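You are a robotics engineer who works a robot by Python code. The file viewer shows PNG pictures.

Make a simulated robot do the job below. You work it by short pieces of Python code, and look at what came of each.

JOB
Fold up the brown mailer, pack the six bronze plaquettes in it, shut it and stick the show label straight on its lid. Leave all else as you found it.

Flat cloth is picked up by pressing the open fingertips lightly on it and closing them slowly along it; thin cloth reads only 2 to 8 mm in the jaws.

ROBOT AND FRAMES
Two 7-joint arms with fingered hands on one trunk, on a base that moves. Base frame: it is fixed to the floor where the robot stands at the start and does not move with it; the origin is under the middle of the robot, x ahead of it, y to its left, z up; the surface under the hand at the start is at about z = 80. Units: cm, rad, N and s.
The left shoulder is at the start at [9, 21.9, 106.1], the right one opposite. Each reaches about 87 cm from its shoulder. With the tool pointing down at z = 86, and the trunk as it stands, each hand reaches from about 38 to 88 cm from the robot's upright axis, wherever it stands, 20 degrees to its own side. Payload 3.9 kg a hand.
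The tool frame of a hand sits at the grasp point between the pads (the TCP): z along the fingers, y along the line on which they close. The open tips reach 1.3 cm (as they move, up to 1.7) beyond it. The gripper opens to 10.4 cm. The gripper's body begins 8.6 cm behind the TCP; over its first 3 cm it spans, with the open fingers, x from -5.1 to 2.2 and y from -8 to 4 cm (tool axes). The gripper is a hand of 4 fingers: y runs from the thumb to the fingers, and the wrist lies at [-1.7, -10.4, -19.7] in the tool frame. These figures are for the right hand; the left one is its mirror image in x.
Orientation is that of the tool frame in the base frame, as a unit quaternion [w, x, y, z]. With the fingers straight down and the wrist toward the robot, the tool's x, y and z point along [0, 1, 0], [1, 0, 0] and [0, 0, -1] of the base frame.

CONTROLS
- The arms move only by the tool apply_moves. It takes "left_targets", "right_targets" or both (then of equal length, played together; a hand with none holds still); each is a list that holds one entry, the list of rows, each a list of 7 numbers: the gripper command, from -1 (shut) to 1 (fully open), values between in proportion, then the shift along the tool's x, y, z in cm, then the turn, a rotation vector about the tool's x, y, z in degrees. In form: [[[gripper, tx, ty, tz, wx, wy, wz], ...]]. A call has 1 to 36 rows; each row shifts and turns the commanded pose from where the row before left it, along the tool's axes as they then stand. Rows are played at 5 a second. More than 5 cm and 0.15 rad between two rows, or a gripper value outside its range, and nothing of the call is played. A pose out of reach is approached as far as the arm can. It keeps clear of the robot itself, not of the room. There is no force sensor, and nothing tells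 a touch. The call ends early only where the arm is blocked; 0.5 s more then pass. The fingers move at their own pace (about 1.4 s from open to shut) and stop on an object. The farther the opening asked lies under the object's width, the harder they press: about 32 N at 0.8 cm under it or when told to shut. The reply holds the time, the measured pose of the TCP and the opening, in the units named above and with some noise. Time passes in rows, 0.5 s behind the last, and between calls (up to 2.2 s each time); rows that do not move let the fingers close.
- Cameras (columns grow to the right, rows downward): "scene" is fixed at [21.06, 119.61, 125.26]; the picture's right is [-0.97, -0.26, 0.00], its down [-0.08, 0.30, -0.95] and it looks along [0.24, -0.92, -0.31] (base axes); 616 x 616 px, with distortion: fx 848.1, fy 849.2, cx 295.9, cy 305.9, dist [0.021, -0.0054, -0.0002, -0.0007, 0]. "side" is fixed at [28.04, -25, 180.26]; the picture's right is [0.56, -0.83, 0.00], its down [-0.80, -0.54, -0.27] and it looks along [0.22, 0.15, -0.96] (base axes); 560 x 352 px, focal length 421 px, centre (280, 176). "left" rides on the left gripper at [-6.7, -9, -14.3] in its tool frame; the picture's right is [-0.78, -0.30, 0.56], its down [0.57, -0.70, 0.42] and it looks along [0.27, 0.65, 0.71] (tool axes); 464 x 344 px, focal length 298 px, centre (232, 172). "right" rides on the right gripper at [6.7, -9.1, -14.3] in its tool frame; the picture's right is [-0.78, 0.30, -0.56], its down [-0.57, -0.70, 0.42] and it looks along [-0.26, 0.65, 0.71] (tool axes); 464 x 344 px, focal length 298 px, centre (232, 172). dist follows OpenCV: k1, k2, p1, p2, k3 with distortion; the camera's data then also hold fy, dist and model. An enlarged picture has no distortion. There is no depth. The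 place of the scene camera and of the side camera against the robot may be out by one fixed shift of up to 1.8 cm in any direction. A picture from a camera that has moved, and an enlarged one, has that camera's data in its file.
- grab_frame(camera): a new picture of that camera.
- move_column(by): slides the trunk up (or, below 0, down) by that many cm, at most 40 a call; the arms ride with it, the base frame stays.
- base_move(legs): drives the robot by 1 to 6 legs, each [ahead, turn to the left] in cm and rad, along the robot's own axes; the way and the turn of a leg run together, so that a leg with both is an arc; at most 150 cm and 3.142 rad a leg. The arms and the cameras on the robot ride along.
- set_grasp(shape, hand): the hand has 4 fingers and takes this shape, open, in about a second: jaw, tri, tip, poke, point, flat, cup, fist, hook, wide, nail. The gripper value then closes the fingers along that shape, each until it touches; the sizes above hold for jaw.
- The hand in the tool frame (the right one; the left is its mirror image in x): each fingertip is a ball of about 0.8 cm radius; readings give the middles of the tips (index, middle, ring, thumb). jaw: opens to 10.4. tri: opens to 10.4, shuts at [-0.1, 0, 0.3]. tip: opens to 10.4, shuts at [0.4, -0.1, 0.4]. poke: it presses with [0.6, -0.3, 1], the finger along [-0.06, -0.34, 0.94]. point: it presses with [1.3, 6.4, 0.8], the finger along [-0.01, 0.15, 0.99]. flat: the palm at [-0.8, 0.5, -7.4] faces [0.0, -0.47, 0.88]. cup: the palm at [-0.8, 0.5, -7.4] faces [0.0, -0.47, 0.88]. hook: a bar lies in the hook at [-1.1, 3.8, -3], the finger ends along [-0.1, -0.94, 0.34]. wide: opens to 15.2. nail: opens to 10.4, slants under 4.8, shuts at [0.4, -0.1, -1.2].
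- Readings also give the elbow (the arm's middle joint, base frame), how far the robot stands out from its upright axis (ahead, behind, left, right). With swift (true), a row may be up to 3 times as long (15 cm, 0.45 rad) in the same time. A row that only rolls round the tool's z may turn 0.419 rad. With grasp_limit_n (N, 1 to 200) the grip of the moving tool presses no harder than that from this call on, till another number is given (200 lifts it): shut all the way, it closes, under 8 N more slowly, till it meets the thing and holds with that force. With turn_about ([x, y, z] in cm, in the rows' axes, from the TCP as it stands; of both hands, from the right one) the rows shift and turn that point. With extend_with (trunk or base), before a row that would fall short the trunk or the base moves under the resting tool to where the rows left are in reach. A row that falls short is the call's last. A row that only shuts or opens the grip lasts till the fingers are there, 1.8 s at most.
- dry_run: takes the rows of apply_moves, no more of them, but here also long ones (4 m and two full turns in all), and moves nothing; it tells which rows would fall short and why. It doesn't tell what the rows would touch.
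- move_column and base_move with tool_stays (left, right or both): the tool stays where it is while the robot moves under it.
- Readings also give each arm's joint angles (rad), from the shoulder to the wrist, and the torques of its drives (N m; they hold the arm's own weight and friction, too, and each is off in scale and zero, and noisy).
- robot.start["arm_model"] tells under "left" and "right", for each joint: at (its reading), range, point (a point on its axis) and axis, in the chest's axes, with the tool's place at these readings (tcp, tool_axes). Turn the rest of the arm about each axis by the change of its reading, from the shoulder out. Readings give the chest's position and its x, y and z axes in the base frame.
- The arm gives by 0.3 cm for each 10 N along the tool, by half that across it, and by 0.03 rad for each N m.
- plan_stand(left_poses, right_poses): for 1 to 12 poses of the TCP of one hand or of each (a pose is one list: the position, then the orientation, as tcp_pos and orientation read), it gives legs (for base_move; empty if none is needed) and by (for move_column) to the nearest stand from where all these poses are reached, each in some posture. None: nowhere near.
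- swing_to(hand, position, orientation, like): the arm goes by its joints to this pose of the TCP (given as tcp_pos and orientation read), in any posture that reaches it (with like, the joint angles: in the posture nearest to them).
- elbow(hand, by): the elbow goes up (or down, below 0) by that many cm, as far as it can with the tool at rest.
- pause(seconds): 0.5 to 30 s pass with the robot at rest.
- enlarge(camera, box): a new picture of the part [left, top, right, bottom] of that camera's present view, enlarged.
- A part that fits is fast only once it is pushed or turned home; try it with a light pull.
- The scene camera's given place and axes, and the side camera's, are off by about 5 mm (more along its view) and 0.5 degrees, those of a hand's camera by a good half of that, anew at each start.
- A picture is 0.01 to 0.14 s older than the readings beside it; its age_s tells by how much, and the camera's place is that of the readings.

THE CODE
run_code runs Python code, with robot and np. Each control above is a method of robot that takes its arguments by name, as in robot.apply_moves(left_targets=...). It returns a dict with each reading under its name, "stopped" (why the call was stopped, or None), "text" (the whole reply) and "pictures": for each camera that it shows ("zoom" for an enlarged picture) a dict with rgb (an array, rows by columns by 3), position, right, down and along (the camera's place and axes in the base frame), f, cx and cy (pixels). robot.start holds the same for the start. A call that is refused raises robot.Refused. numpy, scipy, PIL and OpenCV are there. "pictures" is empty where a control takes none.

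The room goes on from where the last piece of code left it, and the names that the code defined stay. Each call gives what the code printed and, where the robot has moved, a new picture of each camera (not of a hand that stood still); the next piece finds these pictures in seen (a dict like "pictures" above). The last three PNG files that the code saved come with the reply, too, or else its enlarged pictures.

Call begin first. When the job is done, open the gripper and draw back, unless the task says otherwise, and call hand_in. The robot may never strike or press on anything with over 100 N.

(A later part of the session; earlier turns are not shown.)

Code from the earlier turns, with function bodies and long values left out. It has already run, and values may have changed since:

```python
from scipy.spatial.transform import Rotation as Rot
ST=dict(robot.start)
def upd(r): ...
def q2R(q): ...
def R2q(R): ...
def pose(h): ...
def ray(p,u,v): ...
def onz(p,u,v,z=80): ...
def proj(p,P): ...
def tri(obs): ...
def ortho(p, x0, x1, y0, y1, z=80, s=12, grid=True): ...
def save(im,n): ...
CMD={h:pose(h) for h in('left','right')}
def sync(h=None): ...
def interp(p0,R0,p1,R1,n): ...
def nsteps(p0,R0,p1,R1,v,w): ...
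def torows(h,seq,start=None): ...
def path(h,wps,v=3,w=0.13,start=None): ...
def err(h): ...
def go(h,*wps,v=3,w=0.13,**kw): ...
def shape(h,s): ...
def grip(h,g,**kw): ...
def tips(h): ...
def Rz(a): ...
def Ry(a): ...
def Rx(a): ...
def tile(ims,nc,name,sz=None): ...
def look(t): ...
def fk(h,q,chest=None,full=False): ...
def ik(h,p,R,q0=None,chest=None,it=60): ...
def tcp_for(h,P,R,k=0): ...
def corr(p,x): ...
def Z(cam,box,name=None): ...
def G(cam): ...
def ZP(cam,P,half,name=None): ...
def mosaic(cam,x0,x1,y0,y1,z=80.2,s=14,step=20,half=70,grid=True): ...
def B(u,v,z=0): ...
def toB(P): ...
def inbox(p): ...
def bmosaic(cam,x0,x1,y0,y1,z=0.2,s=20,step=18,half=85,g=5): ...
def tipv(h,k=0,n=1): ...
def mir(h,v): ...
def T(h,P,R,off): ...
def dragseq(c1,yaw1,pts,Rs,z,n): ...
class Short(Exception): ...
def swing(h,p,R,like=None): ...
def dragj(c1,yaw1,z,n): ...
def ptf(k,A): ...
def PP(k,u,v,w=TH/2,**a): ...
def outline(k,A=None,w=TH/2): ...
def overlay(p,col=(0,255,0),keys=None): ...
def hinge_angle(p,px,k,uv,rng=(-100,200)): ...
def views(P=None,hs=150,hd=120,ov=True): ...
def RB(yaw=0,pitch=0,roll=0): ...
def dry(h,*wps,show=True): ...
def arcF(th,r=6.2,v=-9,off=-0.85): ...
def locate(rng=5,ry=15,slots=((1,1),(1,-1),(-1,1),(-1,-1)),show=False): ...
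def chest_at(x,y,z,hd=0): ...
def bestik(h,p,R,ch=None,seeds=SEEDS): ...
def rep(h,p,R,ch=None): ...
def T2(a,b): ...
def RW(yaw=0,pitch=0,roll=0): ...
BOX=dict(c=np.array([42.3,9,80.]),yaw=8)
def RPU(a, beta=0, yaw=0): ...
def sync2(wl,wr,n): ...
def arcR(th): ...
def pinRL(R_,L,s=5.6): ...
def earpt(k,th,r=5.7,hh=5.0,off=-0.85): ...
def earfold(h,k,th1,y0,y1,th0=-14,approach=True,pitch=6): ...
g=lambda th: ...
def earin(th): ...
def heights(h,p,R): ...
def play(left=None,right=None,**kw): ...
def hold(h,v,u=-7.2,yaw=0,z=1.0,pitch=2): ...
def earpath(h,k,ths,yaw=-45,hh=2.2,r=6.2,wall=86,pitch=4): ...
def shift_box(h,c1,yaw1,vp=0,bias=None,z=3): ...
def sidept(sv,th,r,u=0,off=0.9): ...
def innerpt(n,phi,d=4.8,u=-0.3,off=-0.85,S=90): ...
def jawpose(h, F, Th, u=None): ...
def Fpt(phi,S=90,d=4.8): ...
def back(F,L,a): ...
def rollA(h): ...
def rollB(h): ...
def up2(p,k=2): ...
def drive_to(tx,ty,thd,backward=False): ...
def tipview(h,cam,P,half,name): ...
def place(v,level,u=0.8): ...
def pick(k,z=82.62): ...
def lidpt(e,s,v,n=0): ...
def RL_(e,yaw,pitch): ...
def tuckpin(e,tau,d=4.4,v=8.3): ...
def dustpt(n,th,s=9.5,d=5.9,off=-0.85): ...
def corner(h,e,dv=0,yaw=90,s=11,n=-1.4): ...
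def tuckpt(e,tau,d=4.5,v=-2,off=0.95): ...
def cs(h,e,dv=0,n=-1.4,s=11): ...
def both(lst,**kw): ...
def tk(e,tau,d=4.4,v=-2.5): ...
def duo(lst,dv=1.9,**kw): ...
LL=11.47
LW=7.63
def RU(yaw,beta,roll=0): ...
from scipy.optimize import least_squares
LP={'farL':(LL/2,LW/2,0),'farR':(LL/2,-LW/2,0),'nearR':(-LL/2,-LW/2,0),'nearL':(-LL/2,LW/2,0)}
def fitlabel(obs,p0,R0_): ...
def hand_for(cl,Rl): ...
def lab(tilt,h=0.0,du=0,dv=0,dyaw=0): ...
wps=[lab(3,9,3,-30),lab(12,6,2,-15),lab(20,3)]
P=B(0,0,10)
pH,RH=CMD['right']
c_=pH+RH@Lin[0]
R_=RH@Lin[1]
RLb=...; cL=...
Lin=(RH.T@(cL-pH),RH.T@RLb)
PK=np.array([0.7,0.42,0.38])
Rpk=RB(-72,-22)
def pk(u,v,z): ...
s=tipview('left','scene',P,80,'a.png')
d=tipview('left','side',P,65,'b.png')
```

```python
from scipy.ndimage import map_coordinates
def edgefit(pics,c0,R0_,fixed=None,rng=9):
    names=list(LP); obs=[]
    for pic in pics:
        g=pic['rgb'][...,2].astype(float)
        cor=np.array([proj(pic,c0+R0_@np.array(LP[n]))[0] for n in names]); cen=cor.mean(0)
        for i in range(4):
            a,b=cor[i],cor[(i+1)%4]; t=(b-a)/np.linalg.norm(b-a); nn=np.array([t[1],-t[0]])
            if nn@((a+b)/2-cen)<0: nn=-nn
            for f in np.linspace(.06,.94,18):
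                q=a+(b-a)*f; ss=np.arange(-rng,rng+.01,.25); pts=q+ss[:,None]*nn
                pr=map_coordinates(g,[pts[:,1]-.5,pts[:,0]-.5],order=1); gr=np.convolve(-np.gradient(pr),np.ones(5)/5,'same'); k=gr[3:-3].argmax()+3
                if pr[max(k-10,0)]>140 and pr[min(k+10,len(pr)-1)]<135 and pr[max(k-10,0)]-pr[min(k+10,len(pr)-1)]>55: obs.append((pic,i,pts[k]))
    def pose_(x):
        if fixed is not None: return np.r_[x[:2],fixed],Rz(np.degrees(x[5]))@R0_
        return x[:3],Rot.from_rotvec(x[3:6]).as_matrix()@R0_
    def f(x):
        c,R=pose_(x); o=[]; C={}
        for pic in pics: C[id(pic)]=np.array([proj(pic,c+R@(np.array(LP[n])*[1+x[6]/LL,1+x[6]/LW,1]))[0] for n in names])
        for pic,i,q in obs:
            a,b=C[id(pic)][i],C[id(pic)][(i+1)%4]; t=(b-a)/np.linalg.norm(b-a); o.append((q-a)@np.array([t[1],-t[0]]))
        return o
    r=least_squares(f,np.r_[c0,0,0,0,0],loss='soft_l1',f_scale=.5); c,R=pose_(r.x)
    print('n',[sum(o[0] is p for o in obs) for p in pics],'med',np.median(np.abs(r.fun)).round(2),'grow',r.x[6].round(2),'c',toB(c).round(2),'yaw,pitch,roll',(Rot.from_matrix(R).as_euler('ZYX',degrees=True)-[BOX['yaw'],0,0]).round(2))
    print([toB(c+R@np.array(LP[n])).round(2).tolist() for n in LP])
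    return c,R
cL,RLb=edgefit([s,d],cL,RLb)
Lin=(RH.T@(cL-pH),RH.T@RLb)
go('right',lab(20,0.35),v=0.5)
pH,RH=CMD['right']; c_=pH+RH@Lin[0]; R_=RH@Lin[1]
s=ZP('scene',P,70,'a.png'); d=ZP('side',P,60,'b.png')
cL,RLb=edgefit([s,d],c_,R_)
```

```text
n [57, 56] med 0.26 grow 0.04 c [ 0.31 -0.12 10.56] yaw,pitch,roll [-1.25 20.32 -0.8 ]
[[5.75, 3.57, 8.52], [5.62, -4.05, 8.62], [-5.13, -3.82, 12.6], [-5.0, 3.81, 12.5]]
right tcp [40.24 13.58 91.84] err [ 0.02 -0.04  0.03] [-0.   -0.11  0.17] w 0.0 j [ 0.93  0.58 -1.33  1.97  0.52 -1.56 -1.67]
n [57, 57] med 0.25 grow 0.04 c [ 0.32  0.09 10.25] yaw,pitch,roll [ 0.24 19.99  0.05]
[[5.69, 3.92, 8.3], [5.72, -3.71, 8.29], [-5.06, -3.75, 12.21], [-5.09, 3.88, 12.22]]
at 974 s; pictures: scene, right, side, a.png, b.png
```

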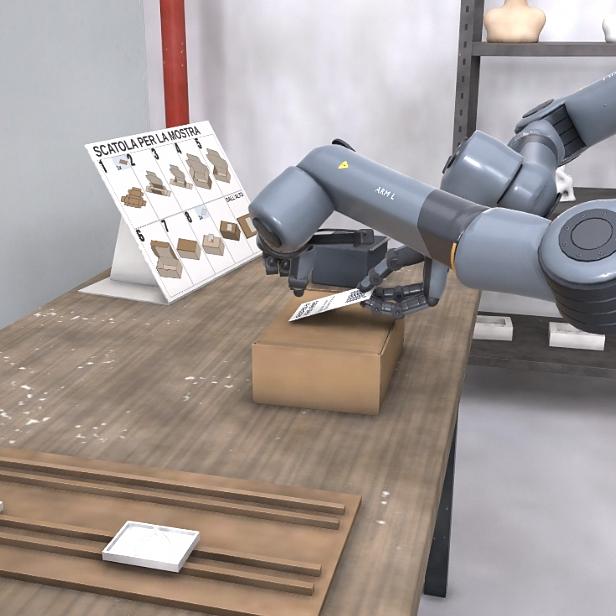

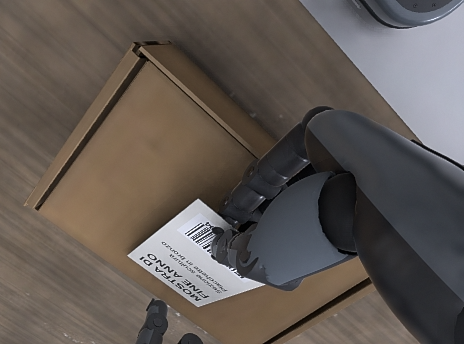

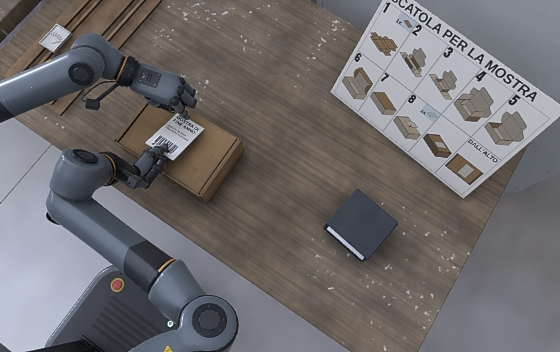

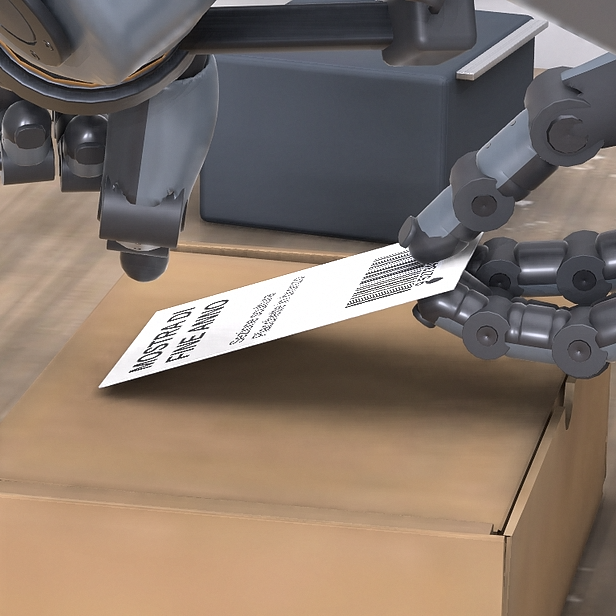

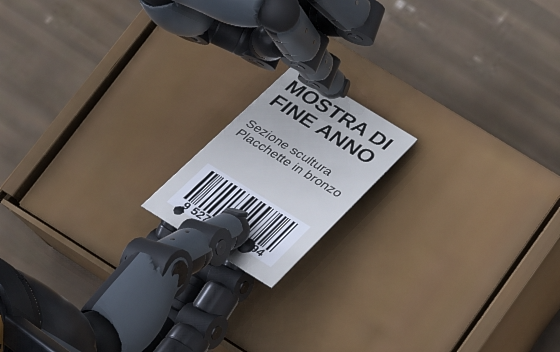

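```python
print(np.array(ST['left_fingertips']).round(2))
go('right',lab(20,-0.12,0,-0.05,-0.15),v=0.2)
PK=mir('left',np.array(ST['left_fingertips'])[0])
go('left',pk(5.4,0.1,9.5),v=0.6)
print(toB(tips('left')[0]).round(2))
pH,RH=CMD['right']; c_=pH+RH@Lin[0]; R_=RH@Lin[1]
s=ZP('scene',P,70,'a.png'); d=ZP('side',P,60,'b.png')
cL,RLb=edgefit([s,d],c_,R_)
```

```text
[[-0.66 -0.06  0.29]
 [ 1.12 -0.32 -4.63]
 [ 3.02 -0.66 -5.39]
 [-0.62 -0.43 -3.98]]
right tcp [40.29 13.57 91.5 ] err [ 0.07 -0.03  0.16] [ 0.11 -0.22  0.31] w 0.0 j [ 0.93  0.58 -1.34  1.97  0.51 -1.55 -1.67]
left tcp [50.62 14.66 89.75] err [ 0.03 -0.06 -0.04] [-0.08 -0.09 -0.02] w 0.03 j [ 0.72  0.51 -0.63  1.38  1.51 -0.89 -0.82]
[5.42 0.04 9.46]
n [54, 46] med 0.36 grow 0.03 c [0.43 0.05 9.94] yaw,pitch,roll [ 0.16 19.34  0.17]
[[5.83, 3.88, 8.05], [5.84, -3.75, 8.03], [-4.98, -3.78, 11.83], [-4.99, 3.85, 11.85]]
at 977 s; pictures: scene, right, left, side, a.png, b.png
```

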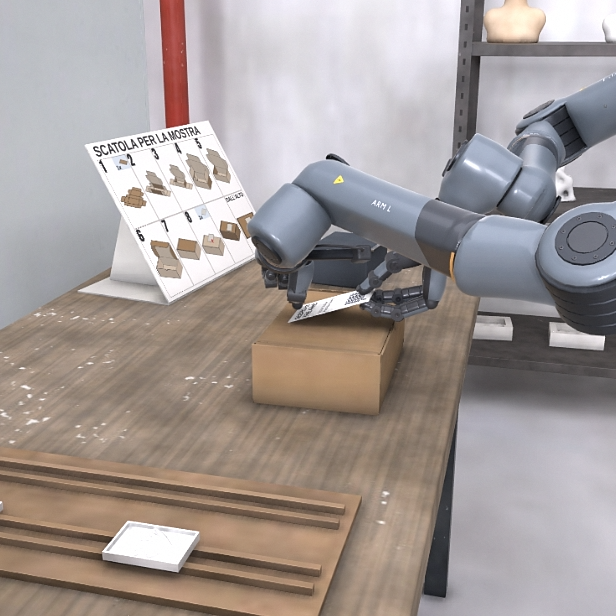

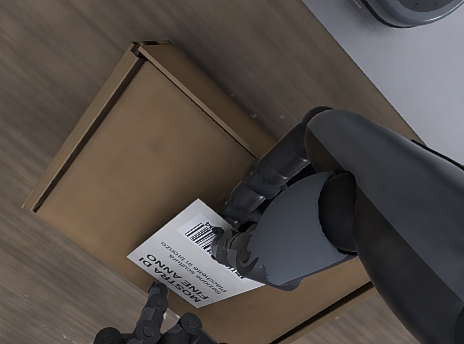

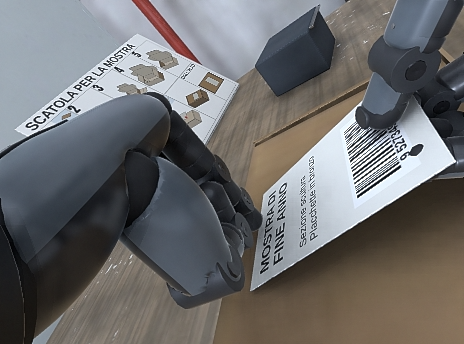

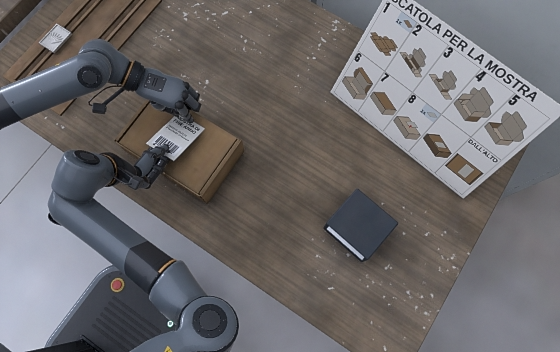

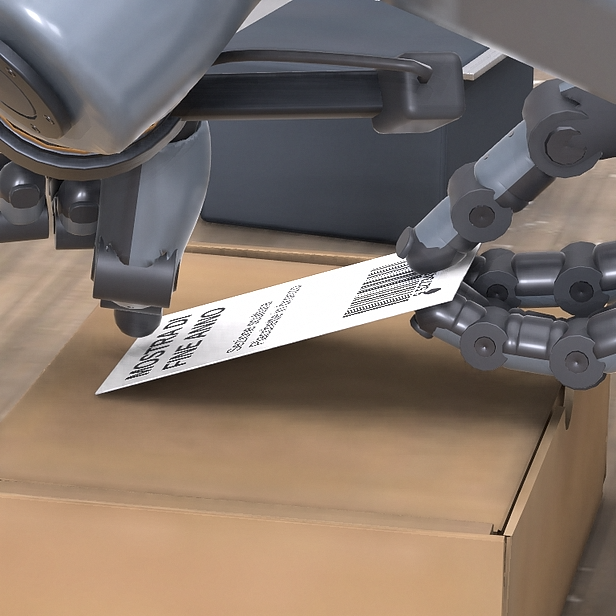

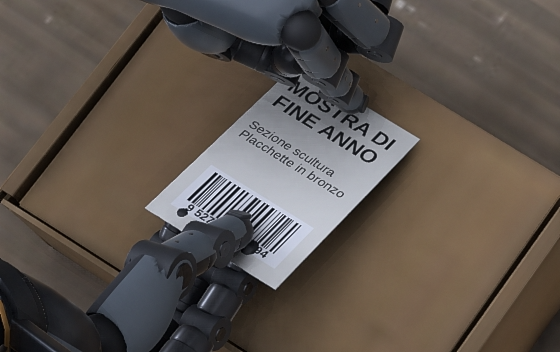

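```python
go('left',pk(5.45,0.1,8.75),v=0.2)
print(toB(tips('left')[0]).round(2))
pH,RH=CMD['right']; piv=pH+RH@np.array([0,0,0.35])
def tilted(a,dz=0,du=0):
    Rr=Rz(BOX['yaw'])@Ry(a)@Rz(-BOX['yaw']); return piv+Rr@(pH-piv)+np.array([du,0,dz]),Rr@RH
dry('right',tilted(8),tilted(16,-1),tilted(16,-1,-5))
go('right',tilted(7,0.1),v=0.3,w=0.04)
grip('right',-0.8)
print(np.array(ST['right_fingertips']).round(2))
s=ZP('scene',P,70,'a.png'); d=ZP('side',P,60,'b.png')
```

```text
left tcp [50.72 14.65 89.17] err [ 0.08 -0.07  0.13] [-0.19 -0.09  0.09] w 0.03 j [ 0.72  0.5  -0.62  1.36  1.52 -0.89 -0.85]
[ 5.54 -0.2   8.79]
every row is in reach
right fingertips at the last pose, as now bent (base frame): [[35.4, 12.9, 89.9], [35.1, 14.6, 89.9], [35.0, 16.5, 90.0], [36.0, 13.7, 90.9]]
right tcp [40.19 13.56 91.61] err [-0.05 -0.04  0.14] [-0.04 -0.29 -0.1 ] w 0.0 j [ 0.95  0.57 -1.27  1.94  0.67 -1.58 -1.73]
right tcp [40.2  13.55 91.58] err [-0.04 -0.05  0.11] [-0.04 -0.29 -0.1 ] w 0.92 j [ 0.95  0.57 -1.27  1.94  0.67 -1.58 -1.73]
[[ 0.8   1.25  0.46]
 [-1.16  1.28  0.45]
 [-3.08  1.31 -0.01]
 [-0.04 -1.41  0.3 ]]
at 981 s; pictures: scene, right, left, side, a.png, b.png
```

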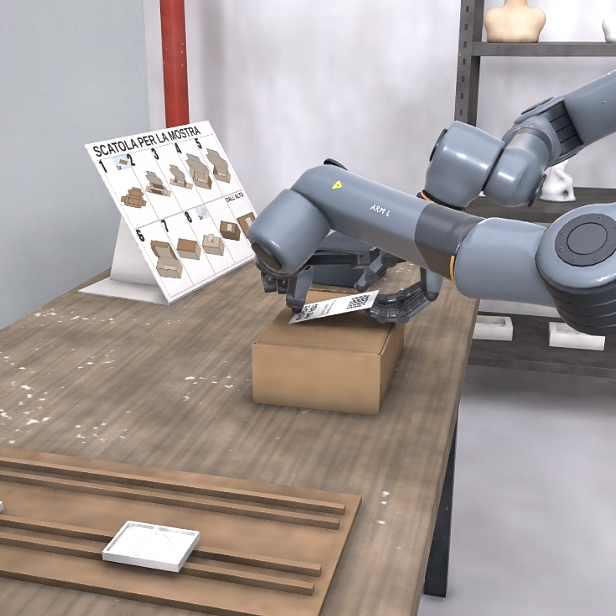

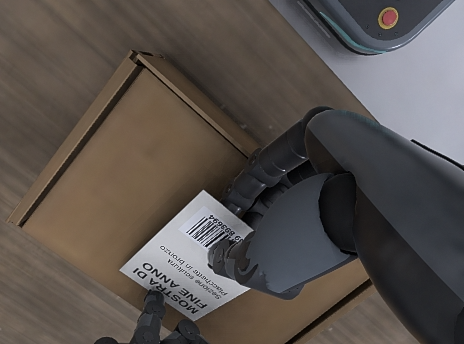

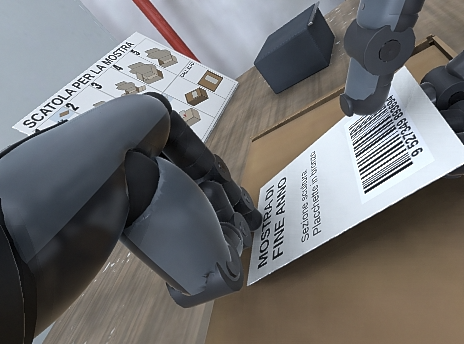

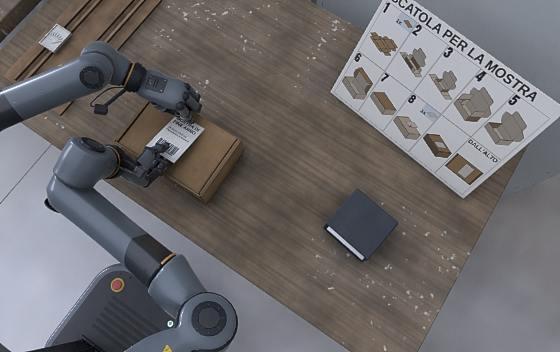

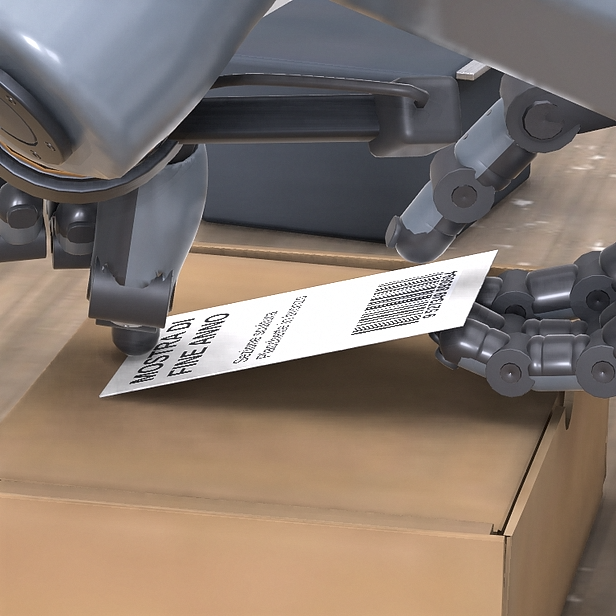

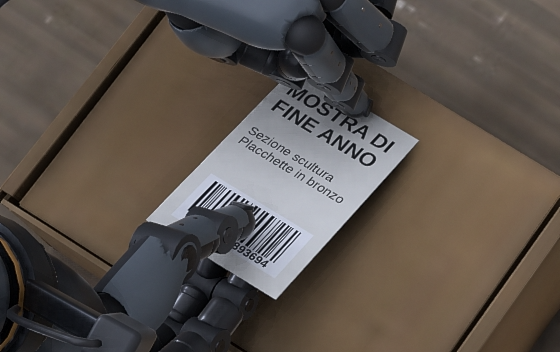

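```python
c1,R1=fitlabel([(s,'farL',99,397),(s,'nearL',464,326),(s,'nearR',498,249),(d,'farR',420,140),(d,'nearR',275,300),(d,'nearL',146,220)],cL,RLb)
c1,R1=edgefit([s,d],c1,R1)
print(np.array([toB(t) for t in tips('right')]).round(2))
go('right',tilted(13,-0.35,-0.1),tilted(16,-0.6,-0.6),v=0.2,w=0.03)
print(np.array([toB(t) for t in tips('right')]).round(2))
s=ZP('scene',P,70,'a.png'); d=ZP('side',P,60,'b.png')
c1,R1=edgefit([s,d],c1+[0,0,-.25],R1@Ry(-2.5),rng=14)
```

```text
res [-0.4  0.7  0.9 -0.3  3.1  0.4  0.6 -1.4  1.1 -2.1  1.1 -1.6]
c [44.79 14.34 89.56] yaw,pitch,roll [ 1.58 15.54 -0.3 ]
n [61, 42] med 0.32 grow 0.01 c [0.26 0.05 9.54] yaw,pitch,roll [ 0.59 15.72 -0.35]
[[5.73, 3.92, 7.97], [5.82, -3.71, 8.01], [-5.22, -3.82, 11.12], [-5.31, 3.8, 11.07]]
[[-4.6  -1.56 10.34]
 [-4.74  0.38 10.16]
 [-5.26  2.29 10.22]
 [-3.42 -0.47 12.62]]
right tcp [39.74 13.6  90.9 ] err [ 0.07 -0.    0.08] [ 0.11 -0.1   0.04] w 0.95 j [ 0.96  0.55 -1.2   1.89  0.86 -1.62 -1.8 ]
[[-5.25 -1.5   9.71]
 [-5.42  0.44  9.56]
 [-5.94  2.35  9.71]
 [-3.73 -0.41 11.77]]
n [58, 44] med 0.39 grow 0.0 c [0.16 0.05 9.22] yaw,pitch,roll [ 0.49 12.35 -0.33]
[[5.72, 3.91, 7.97], [5.79, -3.72, 8.01], [-5.41, -3.82, 10.46], [-5.48, 3.81, 10.42]]
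at 983 s; pictures: scene, right, side, a.png, b.png
```

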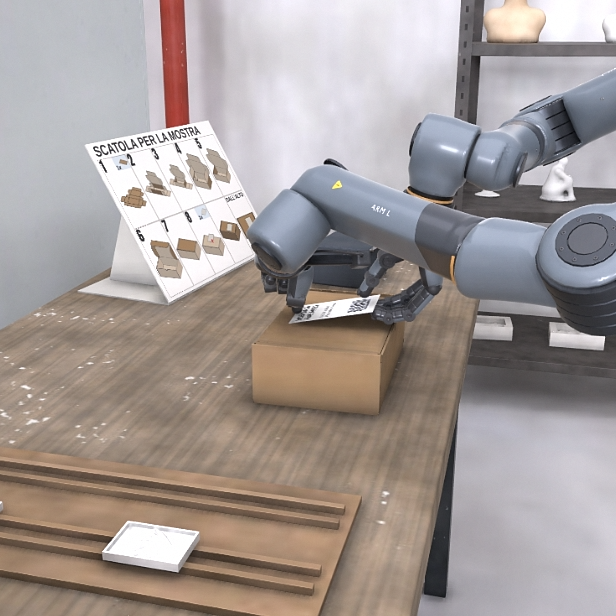

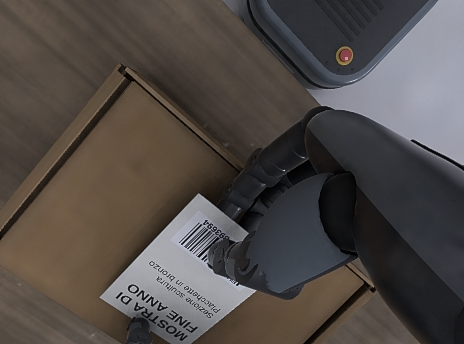

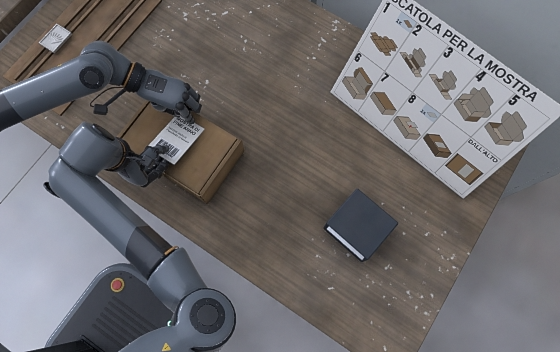

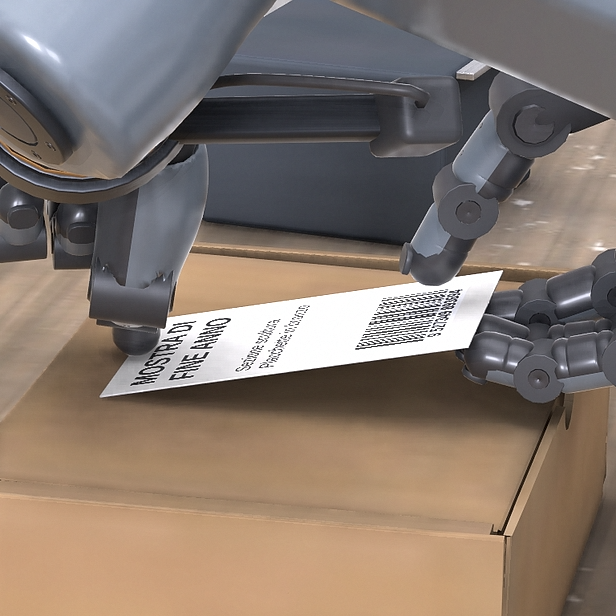

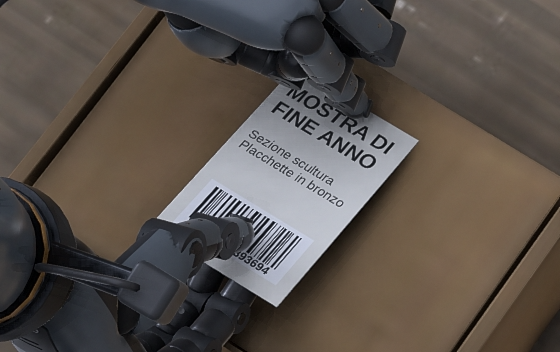

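```python
go('right',tilted(17,-0.85,-1.0),tilted(17,-0.9,-2.0),tilted(17,-0.85,-3.2),v=0.13,w=0.03)
print(np.array([toB(t) for t in tips('right')]).round(2))
s=ZP('scene',P,70,'a.png'); d=ZP('side',P,60,'b.png')
c1,R1=edgefit([s,d],B(0,0.05,8.0),Rz(BOX['yaw']+.4),rng=12)
```

```text
right tcp [37.09 13.58 90.55] err [ 0.01 -0.02 -0.02] [-0.1  -0.06  0.01] w 0.95 j [ 0.94  0.56 -1.22  1.96  0.85 -1.66 -1.75]
[[-7.93 -1.49  9.37]
 [-8.1   0.46  9.22]
 [-8.61  2.36  9.37]
 [-6.36 -0.38 11.4 ]]
n [54, 54] med 0.53 grow -0.03 c [-0.01  0.12  7.92] yaw,pitch,roll [ 0.99 -1.32 -0.09]
[[5.66, 4.04, 8.05], [5.79, -3.59, 8.06], [-5.67, -3.79, 7.79], [-5.8, 3.84, 7.78]]
at 987 s; pictures: scene, right, side, a.png, b.png
```

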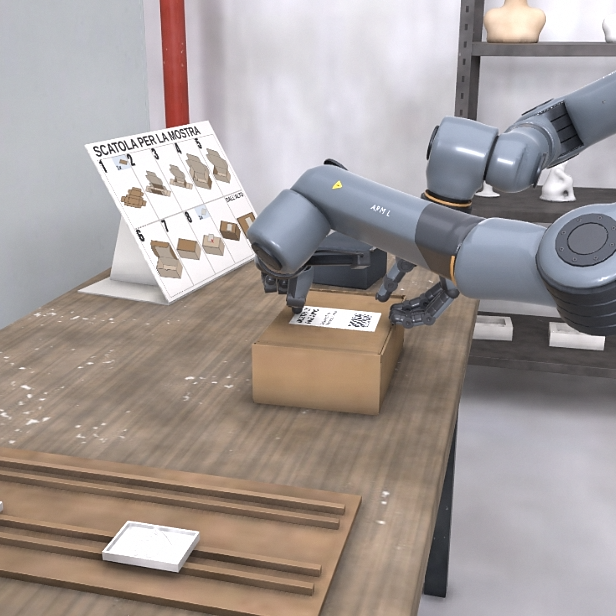

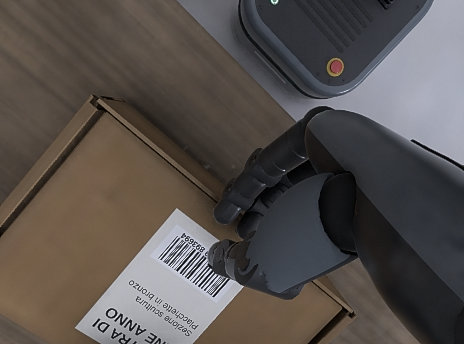

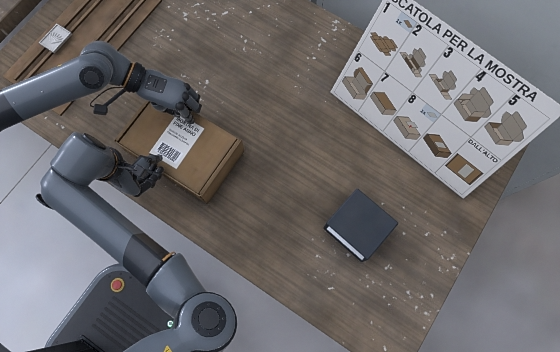

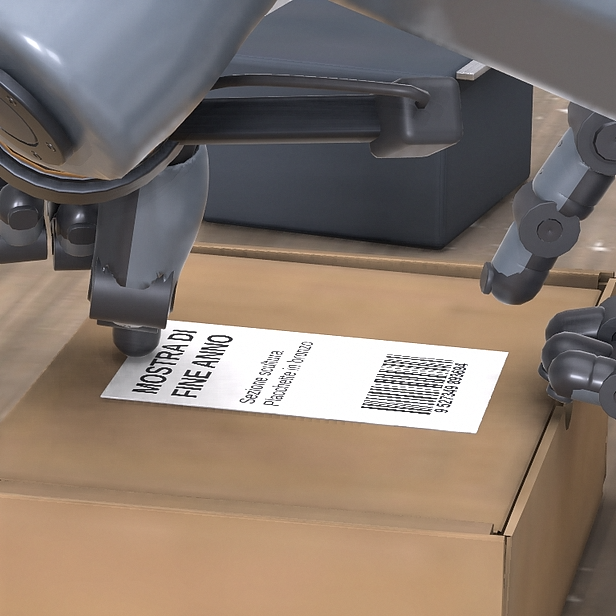

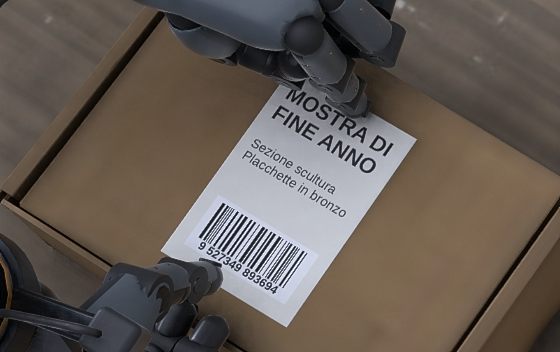

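```python
go('right',tilted(15,2,-5),v=1.2,quiet=True)
go('right',(np.array([37,0,99.]),RU(0,25)),(np.array([38,-18,103.]),RU(0,15)),v=2.5)
def zs(u): return 7.92+0.023*u
def fz(h,t0):
    q=np.array(ST[h+'_joint angles']); p1,R1,pts,axs=fk(h,q,None,True)
    J=np.cross(axs,p1-pts)/100; dt=np.array(ST[h+'_joint torques'])-t0
    return np.linalg.lstsq(J,dt,rcond=None)[0]
def press(u,v,dep=0.35,lift=1.3):
    go('left',pk(u,v,zs(u)+0.9+lift),v=1.5,quiet=True)
    go('left',pk(u,v,zs(u)+1.2),v=0.5,quiet=True); t0=np.array(ST['left_joint torques'])
    go('left',pk(u,v,zs(u)+0.9-dep),pk(u,v,zs(u)+0.9-dep),pk(u,v,zs(u)+0.9-dep),v=0.2,quiet=True)
    print((u,v),'tip',toB(tips('left')[0]).round(2),'err',err('left')[0],'F',fz('left',t0).round(1),np.array(ST['left_fingertips'])[0])
    go('left',pk(u,v,zs(u)+0.9+lift),v=0.6,quiet=True)
go('left',pk(5.45,0.1,10.2),v=0.4,quiet=True)
press(4.4,0.1); press(0,0.1)
s=ZP('scene',P,80,'a.png'); d=ZP('side',P,60,'b.png')
c1,R1=edgefit([s,d],c1,R1)
```

```text
right tcp [ 38.09 -17.91 102.94] err [ 0.09  0.09 -0.06] [-0.16 -0.23  0.08] w 0.95 j [ 0.07  1.86 -0.47  2.48  0.69 -0.8  -1.8 ]
(4.4, 0.1) tip [ 4.4  -0.32  8.88] err [ 0.08 -0.28  0.23] F [-0.2  0.4 -3.1] [-0.78  0.07  0.25]
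(0, 0.1) tip [-0.04 -0.03  8.67] err [-0.04 -0.04  0.14] F [-0.3  1.2 -2.9] [-0.69  0.04  0.27]
n [70, 59] med 0.37 grow -0.02 c [-0.03  0.12  7.85] yaw,pitch,roll [ 1.06 -2.1  -0.15]
[[5.63, 4.04, 8.05], [5.77, -3.59, 8.07], [-5.69, -3.8, 7.65], [-5.83, 3.82, 7.63]]
at 1001 s; pictures: scene, right, left, side, a.png, b.png
```

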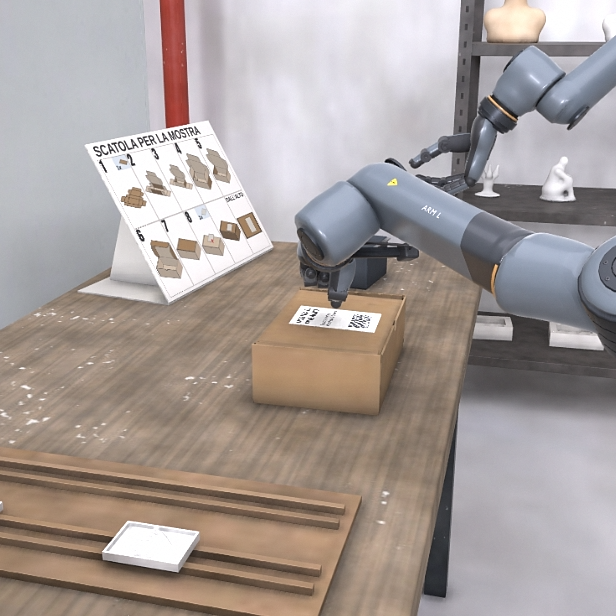

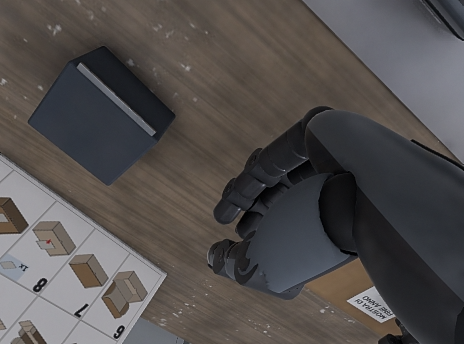

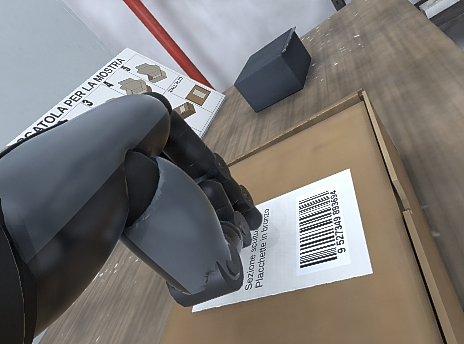

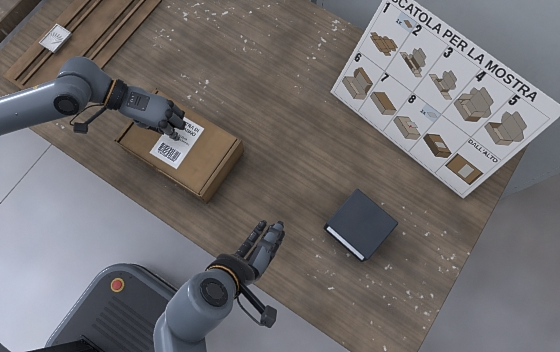

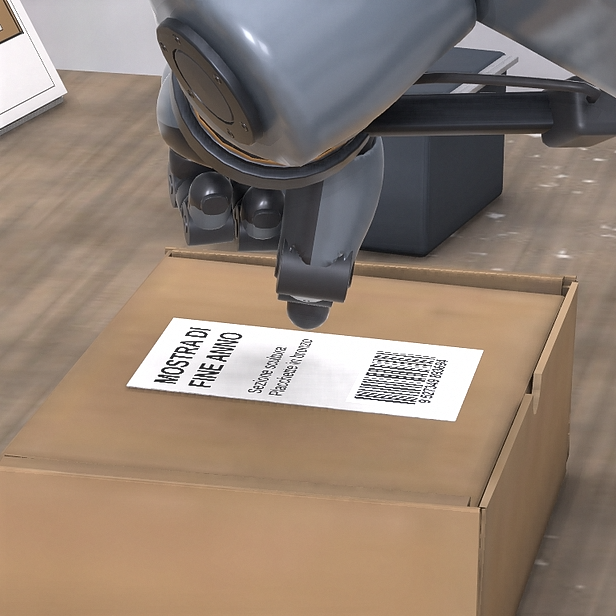

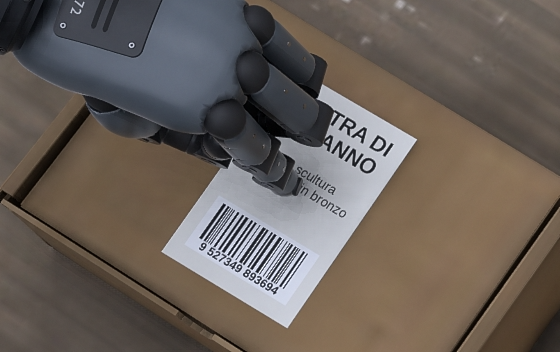

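```python
def zs(u): return 7.85+0.037*u
u,v=-4.4,0.1
go('left',pk(u,v,zs(u)+2.2),v=1.5,quiet=True); go('left',pk(u,v,zs(u)+1.2),v=0.5,quiet=True); t0=np.array(ST['left_joint torques'])
for dep in (0.1,0.25,0.4,0.55):
    go('left',pk(u,v,zs(u)+0.9-dep),pk(u,v,zs(u)+0.9-dep),v=0.2,quiet=True)
    print(dep,'tip',toB(tips('left')[0]).round(2),'err',err('left')[0],'F',fz('left',t0).round(1))
    s=ZP('scene',P,80,'a.png'); d=ZP('side',P,60,'b.png')
    c1,R1=edgefit([s,d],c1,R1)
    if Rot.from_matrix(R1).as_euler('ZYX',degrees=True)[1]<-3.2: break
go('left',pk(u,v,zs(u)+2.2),v=0.5,quiet=True)
s=ZP('scene',P,80,'a.png'); d=ZP('side',P,60,'b.png')
c1,R1=edgefit([s,d],c1,R1)
```

```text
0.1 tip [-4.49 -0.1   8.53] err [-0.09 -0.11 -0.02] F [ 3.5 -3.4 -2. ]
n [69, 54] med 0.41 grow -0.06 c [-0.01  0.1   7.84] yaw,pitch,roll [ 1.18 -2.27 -0.27]
[[5.64, 4.03, 8.05], [5.8, -3.6, 8.09], [-5.66, -3.83, 7.63], [-5.82, 3.8, 7.6]]
0.25 tip [-4.5   0.03  8.55] err [-0.1   0.02  0.15] F [ 1.4 -1.5 -1.9]
n [68, 56] med 0.39 grow -0.04 c [-0.01  0.11  7.85] yaw,pitch,roll [ 1.17 -2.23 -0.25]
[[5.64, 4.04, 8.05], [5.79, -3.59, 8.09], [-5.67, -3.83, 7.64], [-5.82, 3.8, 7.61]]
0.4 tip [-4.51  0.04  8.52] err [-0.11  0.03  0.27] F [ 3.5 -3.8 -5.1]
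n [68, 56] med 0.44 grow -0.05 c [-0.01  0.1   7.84] yaw,pitch,roll [ 1.26 -2.33 -0.27]
[[5.63, 4.04, 8.06], [5.8, -3.59, 8.09], [-5.66, -3.84, 7.63], [-5.83, 3.79, 7.59]]
0.55 tip [-4.43 -0.08  8.43] err [-0.03 -0.09  0.33] F [ 2.7 -3.9 -6.5]
n [68, 53] med 0.42 grow -0.06 c [-0.01  0.1   7.84] yaw,pitch,roll [ 1.23 -2.37 -0.28]
[[5.64, 4.03, 8.06], [5.8, -3.6, 8.1], [-5.65, -3.84, 7.62], [-5.82, 3.79, 7.59]]
n [71, 61] med 0.48 grow -0.03 c [-0.03  0.11  7.85] yaw,pitch,roll [ 1.28 -2.25 -0.18]
[[5.61, 4.05, 8.06], [5.78, -3.58, 8.09], [-5.68, -3.83, 7.64], [-5.85, 3.8, 7.61]]
at 1006 s; pictures: scene, left, side, a.png, b.png
```

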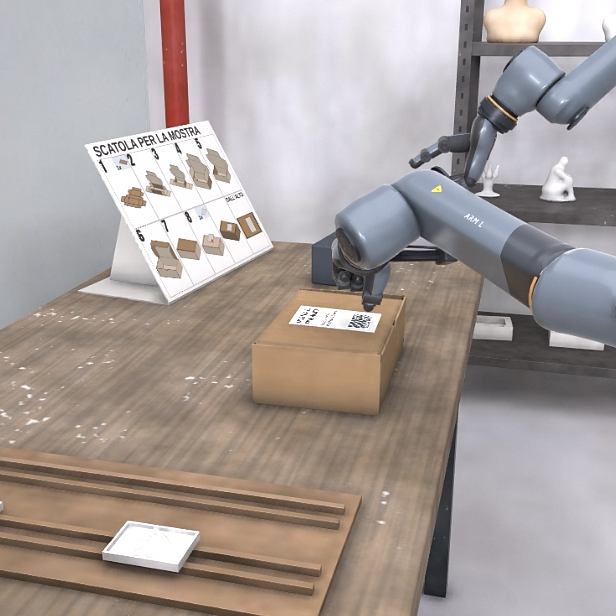

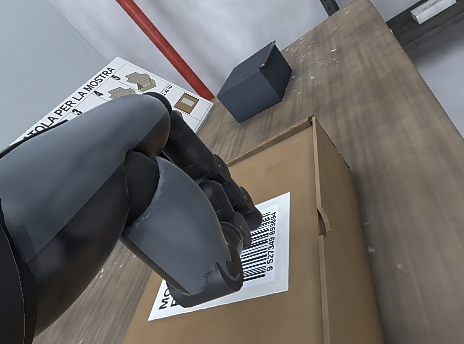

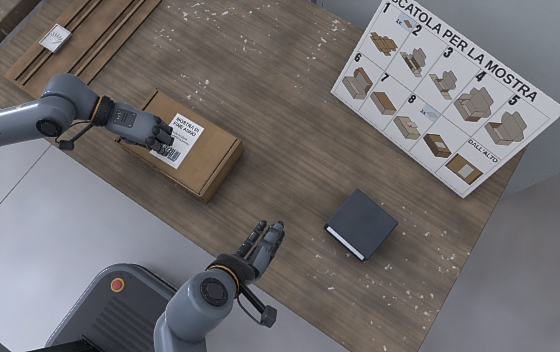

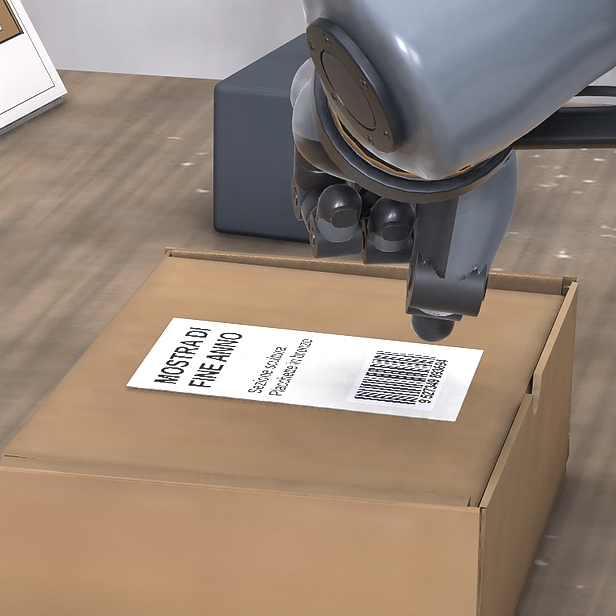

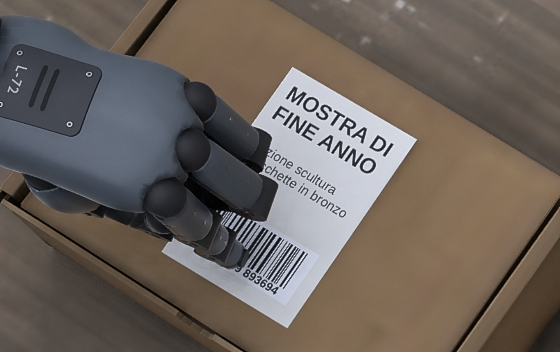

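```python
def press(u,v,dep=0.75,lift=1.2,hold=6):
    go('left',pk(u,v,zs(u)+0.9+lift),v=1.5,quiet=True)
    go('left',pk(u,v,zs(u)+1.1),v=0.5,quiet=True); t0=np.array(ST['left_joint torques'])
    go('left',*[pk(u,v,zs(u)+0.9-dep)]*hold,v=0.25,quiet=True)
    print((u,v),'tip',toB(tips('left')[0]).round(2),'err',err('left')[0],'F',fz('left',t0).round(1),np.array(ST['left_fingertips'])[0])
    go('left',pk(u,v,zs(u)+0.9+lift),v=0.5,quiet=True)
s=ZP('scene',B(0,3.9,8),52,'c.png')
press(0,0.2,0.8,hold=8)
s=ZP('scene',P,80); d=ZP('side',P,60,'b.png')
c1,R1=edgefit([s,d],c1,R1)
s=ZP('scene',B(0,3.9,8),52,'a.png')
```

```text
(0, 0.2) tip [0.11 0.   8.55] err [ 0.12 -0.1   0.54] F [-0.  -1.3 -7.9] [-0.69  0.04  0.27]
n [72, 59] med 0.43 grow -0.02 c [-0.03  0.11  7.85] yaw,pitch,roll [ 0.99 -2.1  -0.16]
[[5.64, 4.03, 8.05], [5.77, -3.6, 8.07], [-5.69, -3.8, 7.65], [-5.82, 3.83, 7.63]]
at 1012 s; pictures: scene, left, side, c.png, b.png, a.png
```

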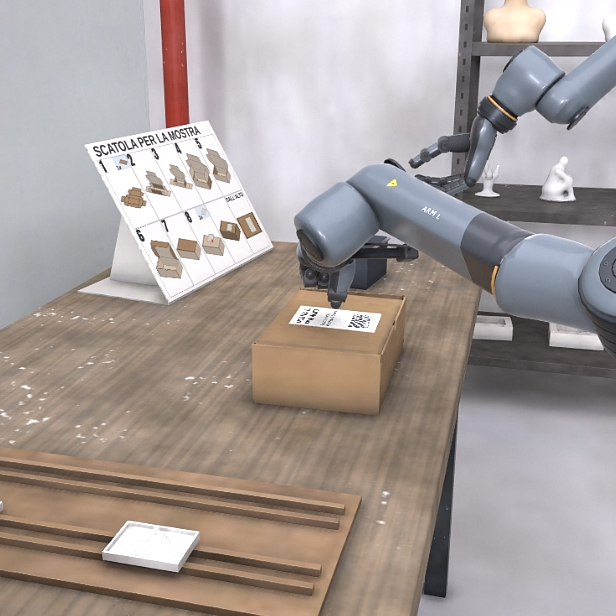

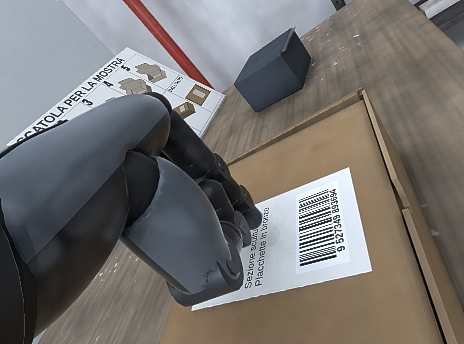

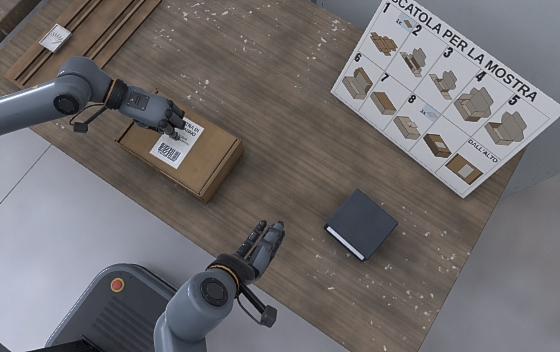

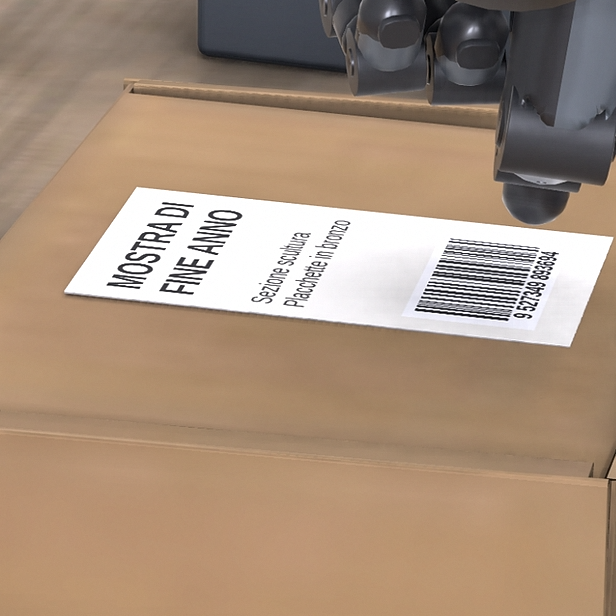

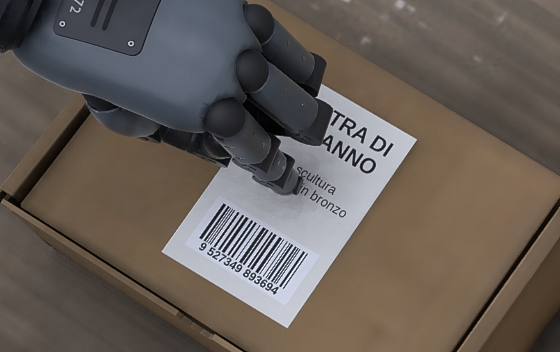

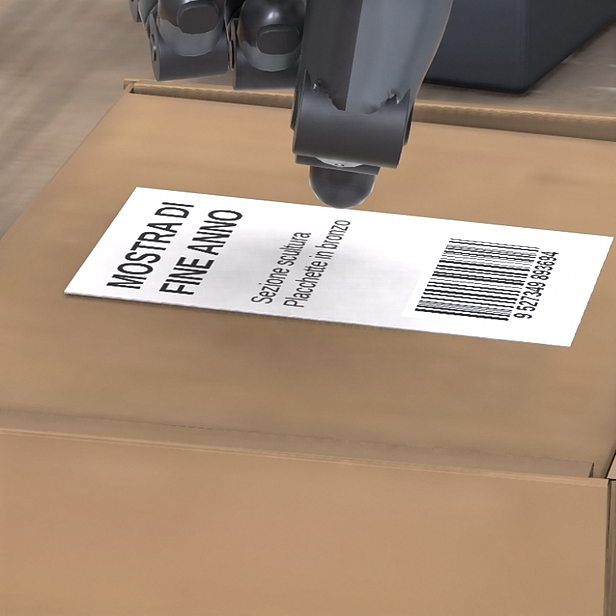

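```python
for u,v in((2.3,0.2),(4.6,0.3),(4.6,3.0),(2.3,3.0),(0,2.9),(-2.3,2.9),(-4.7,2.9),(-4.7,0.1),(-2.3,0.1),(-4.6,-2.6),(-2.3,-2.6),(0,-2.5),(2.3,-2.5),(4.7,-2.4)):
    press(u,v,0.8,lift=1.0,hold=4)
go('left',pk(4,0,13),v=1.5,quiet=True)
go('left',pk(0,18,22),(np.array([34,48,110.]),RB(-45,-20)),v=3)
s=ZP('scene',B(0,0,6),95,'a.png'); d=ZP('side',B(0,0,8),85,'b.png')
c1,R1=edgefit([s,d],c1,R1,rng=7)
save(bmosaic('side',-11,11,-15,15,z=7.9,s=30,step=40,half=100),'c.png')
```

```text
(2.3, 0.2) tip [ 2.22 -0.22  8.74] err [-0.07 -0.33  0.64] F [ 1.  -1.4 -7.3] [-0.69  0.04  0.27]
(4.6, 0.3) tip [4.68 0.16 8.74] err [ 0.08 -0.05  0.56] F [ 1.4 -1.1 -8.6] [-0.69  0.04  0.27]
(4.6, 3.0) tip [4.64 2.79 8.7 ] err [ 0.04 -0.12  0.52] F [ 0.4 -2.2 -9.7] [-0.69  0.04  0.27]
(2.3, 3.0) tip [2.29 2.84 8.58] err [-0.01 -0.07  0.48] F [-0.6 -0.3 -5.5] [-0.69  0.04  0.27]
(0, 2.9) tip [-0.07  2.78  8.53] err [-0.07 -0.03  0.52] F [ 2.6 -2.2 -9.2] [-0.69  0.04  0.27]
(-2.3, 2.9) tip [-2.09  2.87  8.48] err [ 0.24 -0.02  0.65] F [-1.7 -1.5 -7.6] [-0.69 -0.08  0.32]
(-4.7, 2.9) tip [-4.59  2.67  8.55] err [ 0.07 -0.16  0.73] F [  1.   -1.1 -10.2] [-0.64  0.03  0.28]
(-4.7, 0.1) tip [-4.67 -0.21  8.49] err [ 0.01 -0.2   0.62] F [ 1.6 -1.7 -7.6] [-0.68  0.08  0.25]
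(-2.3, 0.1) tip [-2.2  -0.27  8.52] err [ 0.11 -0.23  0.64] F [ 0.4 -1.1 -5.7] [-0.71  0.06  0.33]
(-4.6, -2.6) tip [-4.5  -2.98  8.44] err [ 0.11 -0.24  0.65] F [ 1.3 -0.1 -4.5] [-0.71  0.06  0.33]
(-2.3, -2.6) tip [-2.12 -2.81  8.53] err [ 0.19 -0.07  0.65] F [ 2.1 -1.3 -7.2] [-0.71  0.06  0.33]
(0, -2.5) tip [ 0.05 -2.78  8.48] err [ 0.06 -0.14  0.52] F [-0.4 -0.3 -4.7] [-0.71  0.06  0.33]
(2.3, -2.5) tip [ 2.38 -2.79  8.71] err [ 0.09 -0.15  0.66] F [ 2.3 -2.8 -8.4] [-0.71  0.06  0.33]
(4.7, -2.4) tip [ 4.79 -2.54  8.83] err [ 0.11 -0.21  0.69] F [-1.9 -0.1 -4.3] [-0.66 -0.12  0.25]
left tcp [ 34.07  47.64 110.2 ] err [ 0.07 -0.36  0.2 ] [-0.25  0.04 -0.43] w 0.03 j [-0.26  1.21  0.54  2.17  1.83 -1.07 -0.44]
n [72, 72] med 0.38 grow -0.01 c [-0.03  0.13  7.86] yaw,pitch,roll [ 1.14 -2.11 -0.15]
[[5.63, 4.05, 8.06], [5.78, -3.57, 8.08], [-5.68, -3.8, 7.65], [-5.83, 3.83, 7.63]]
at 1082 s; pictures: scene, left, side, a.png, b.png, c.png
```

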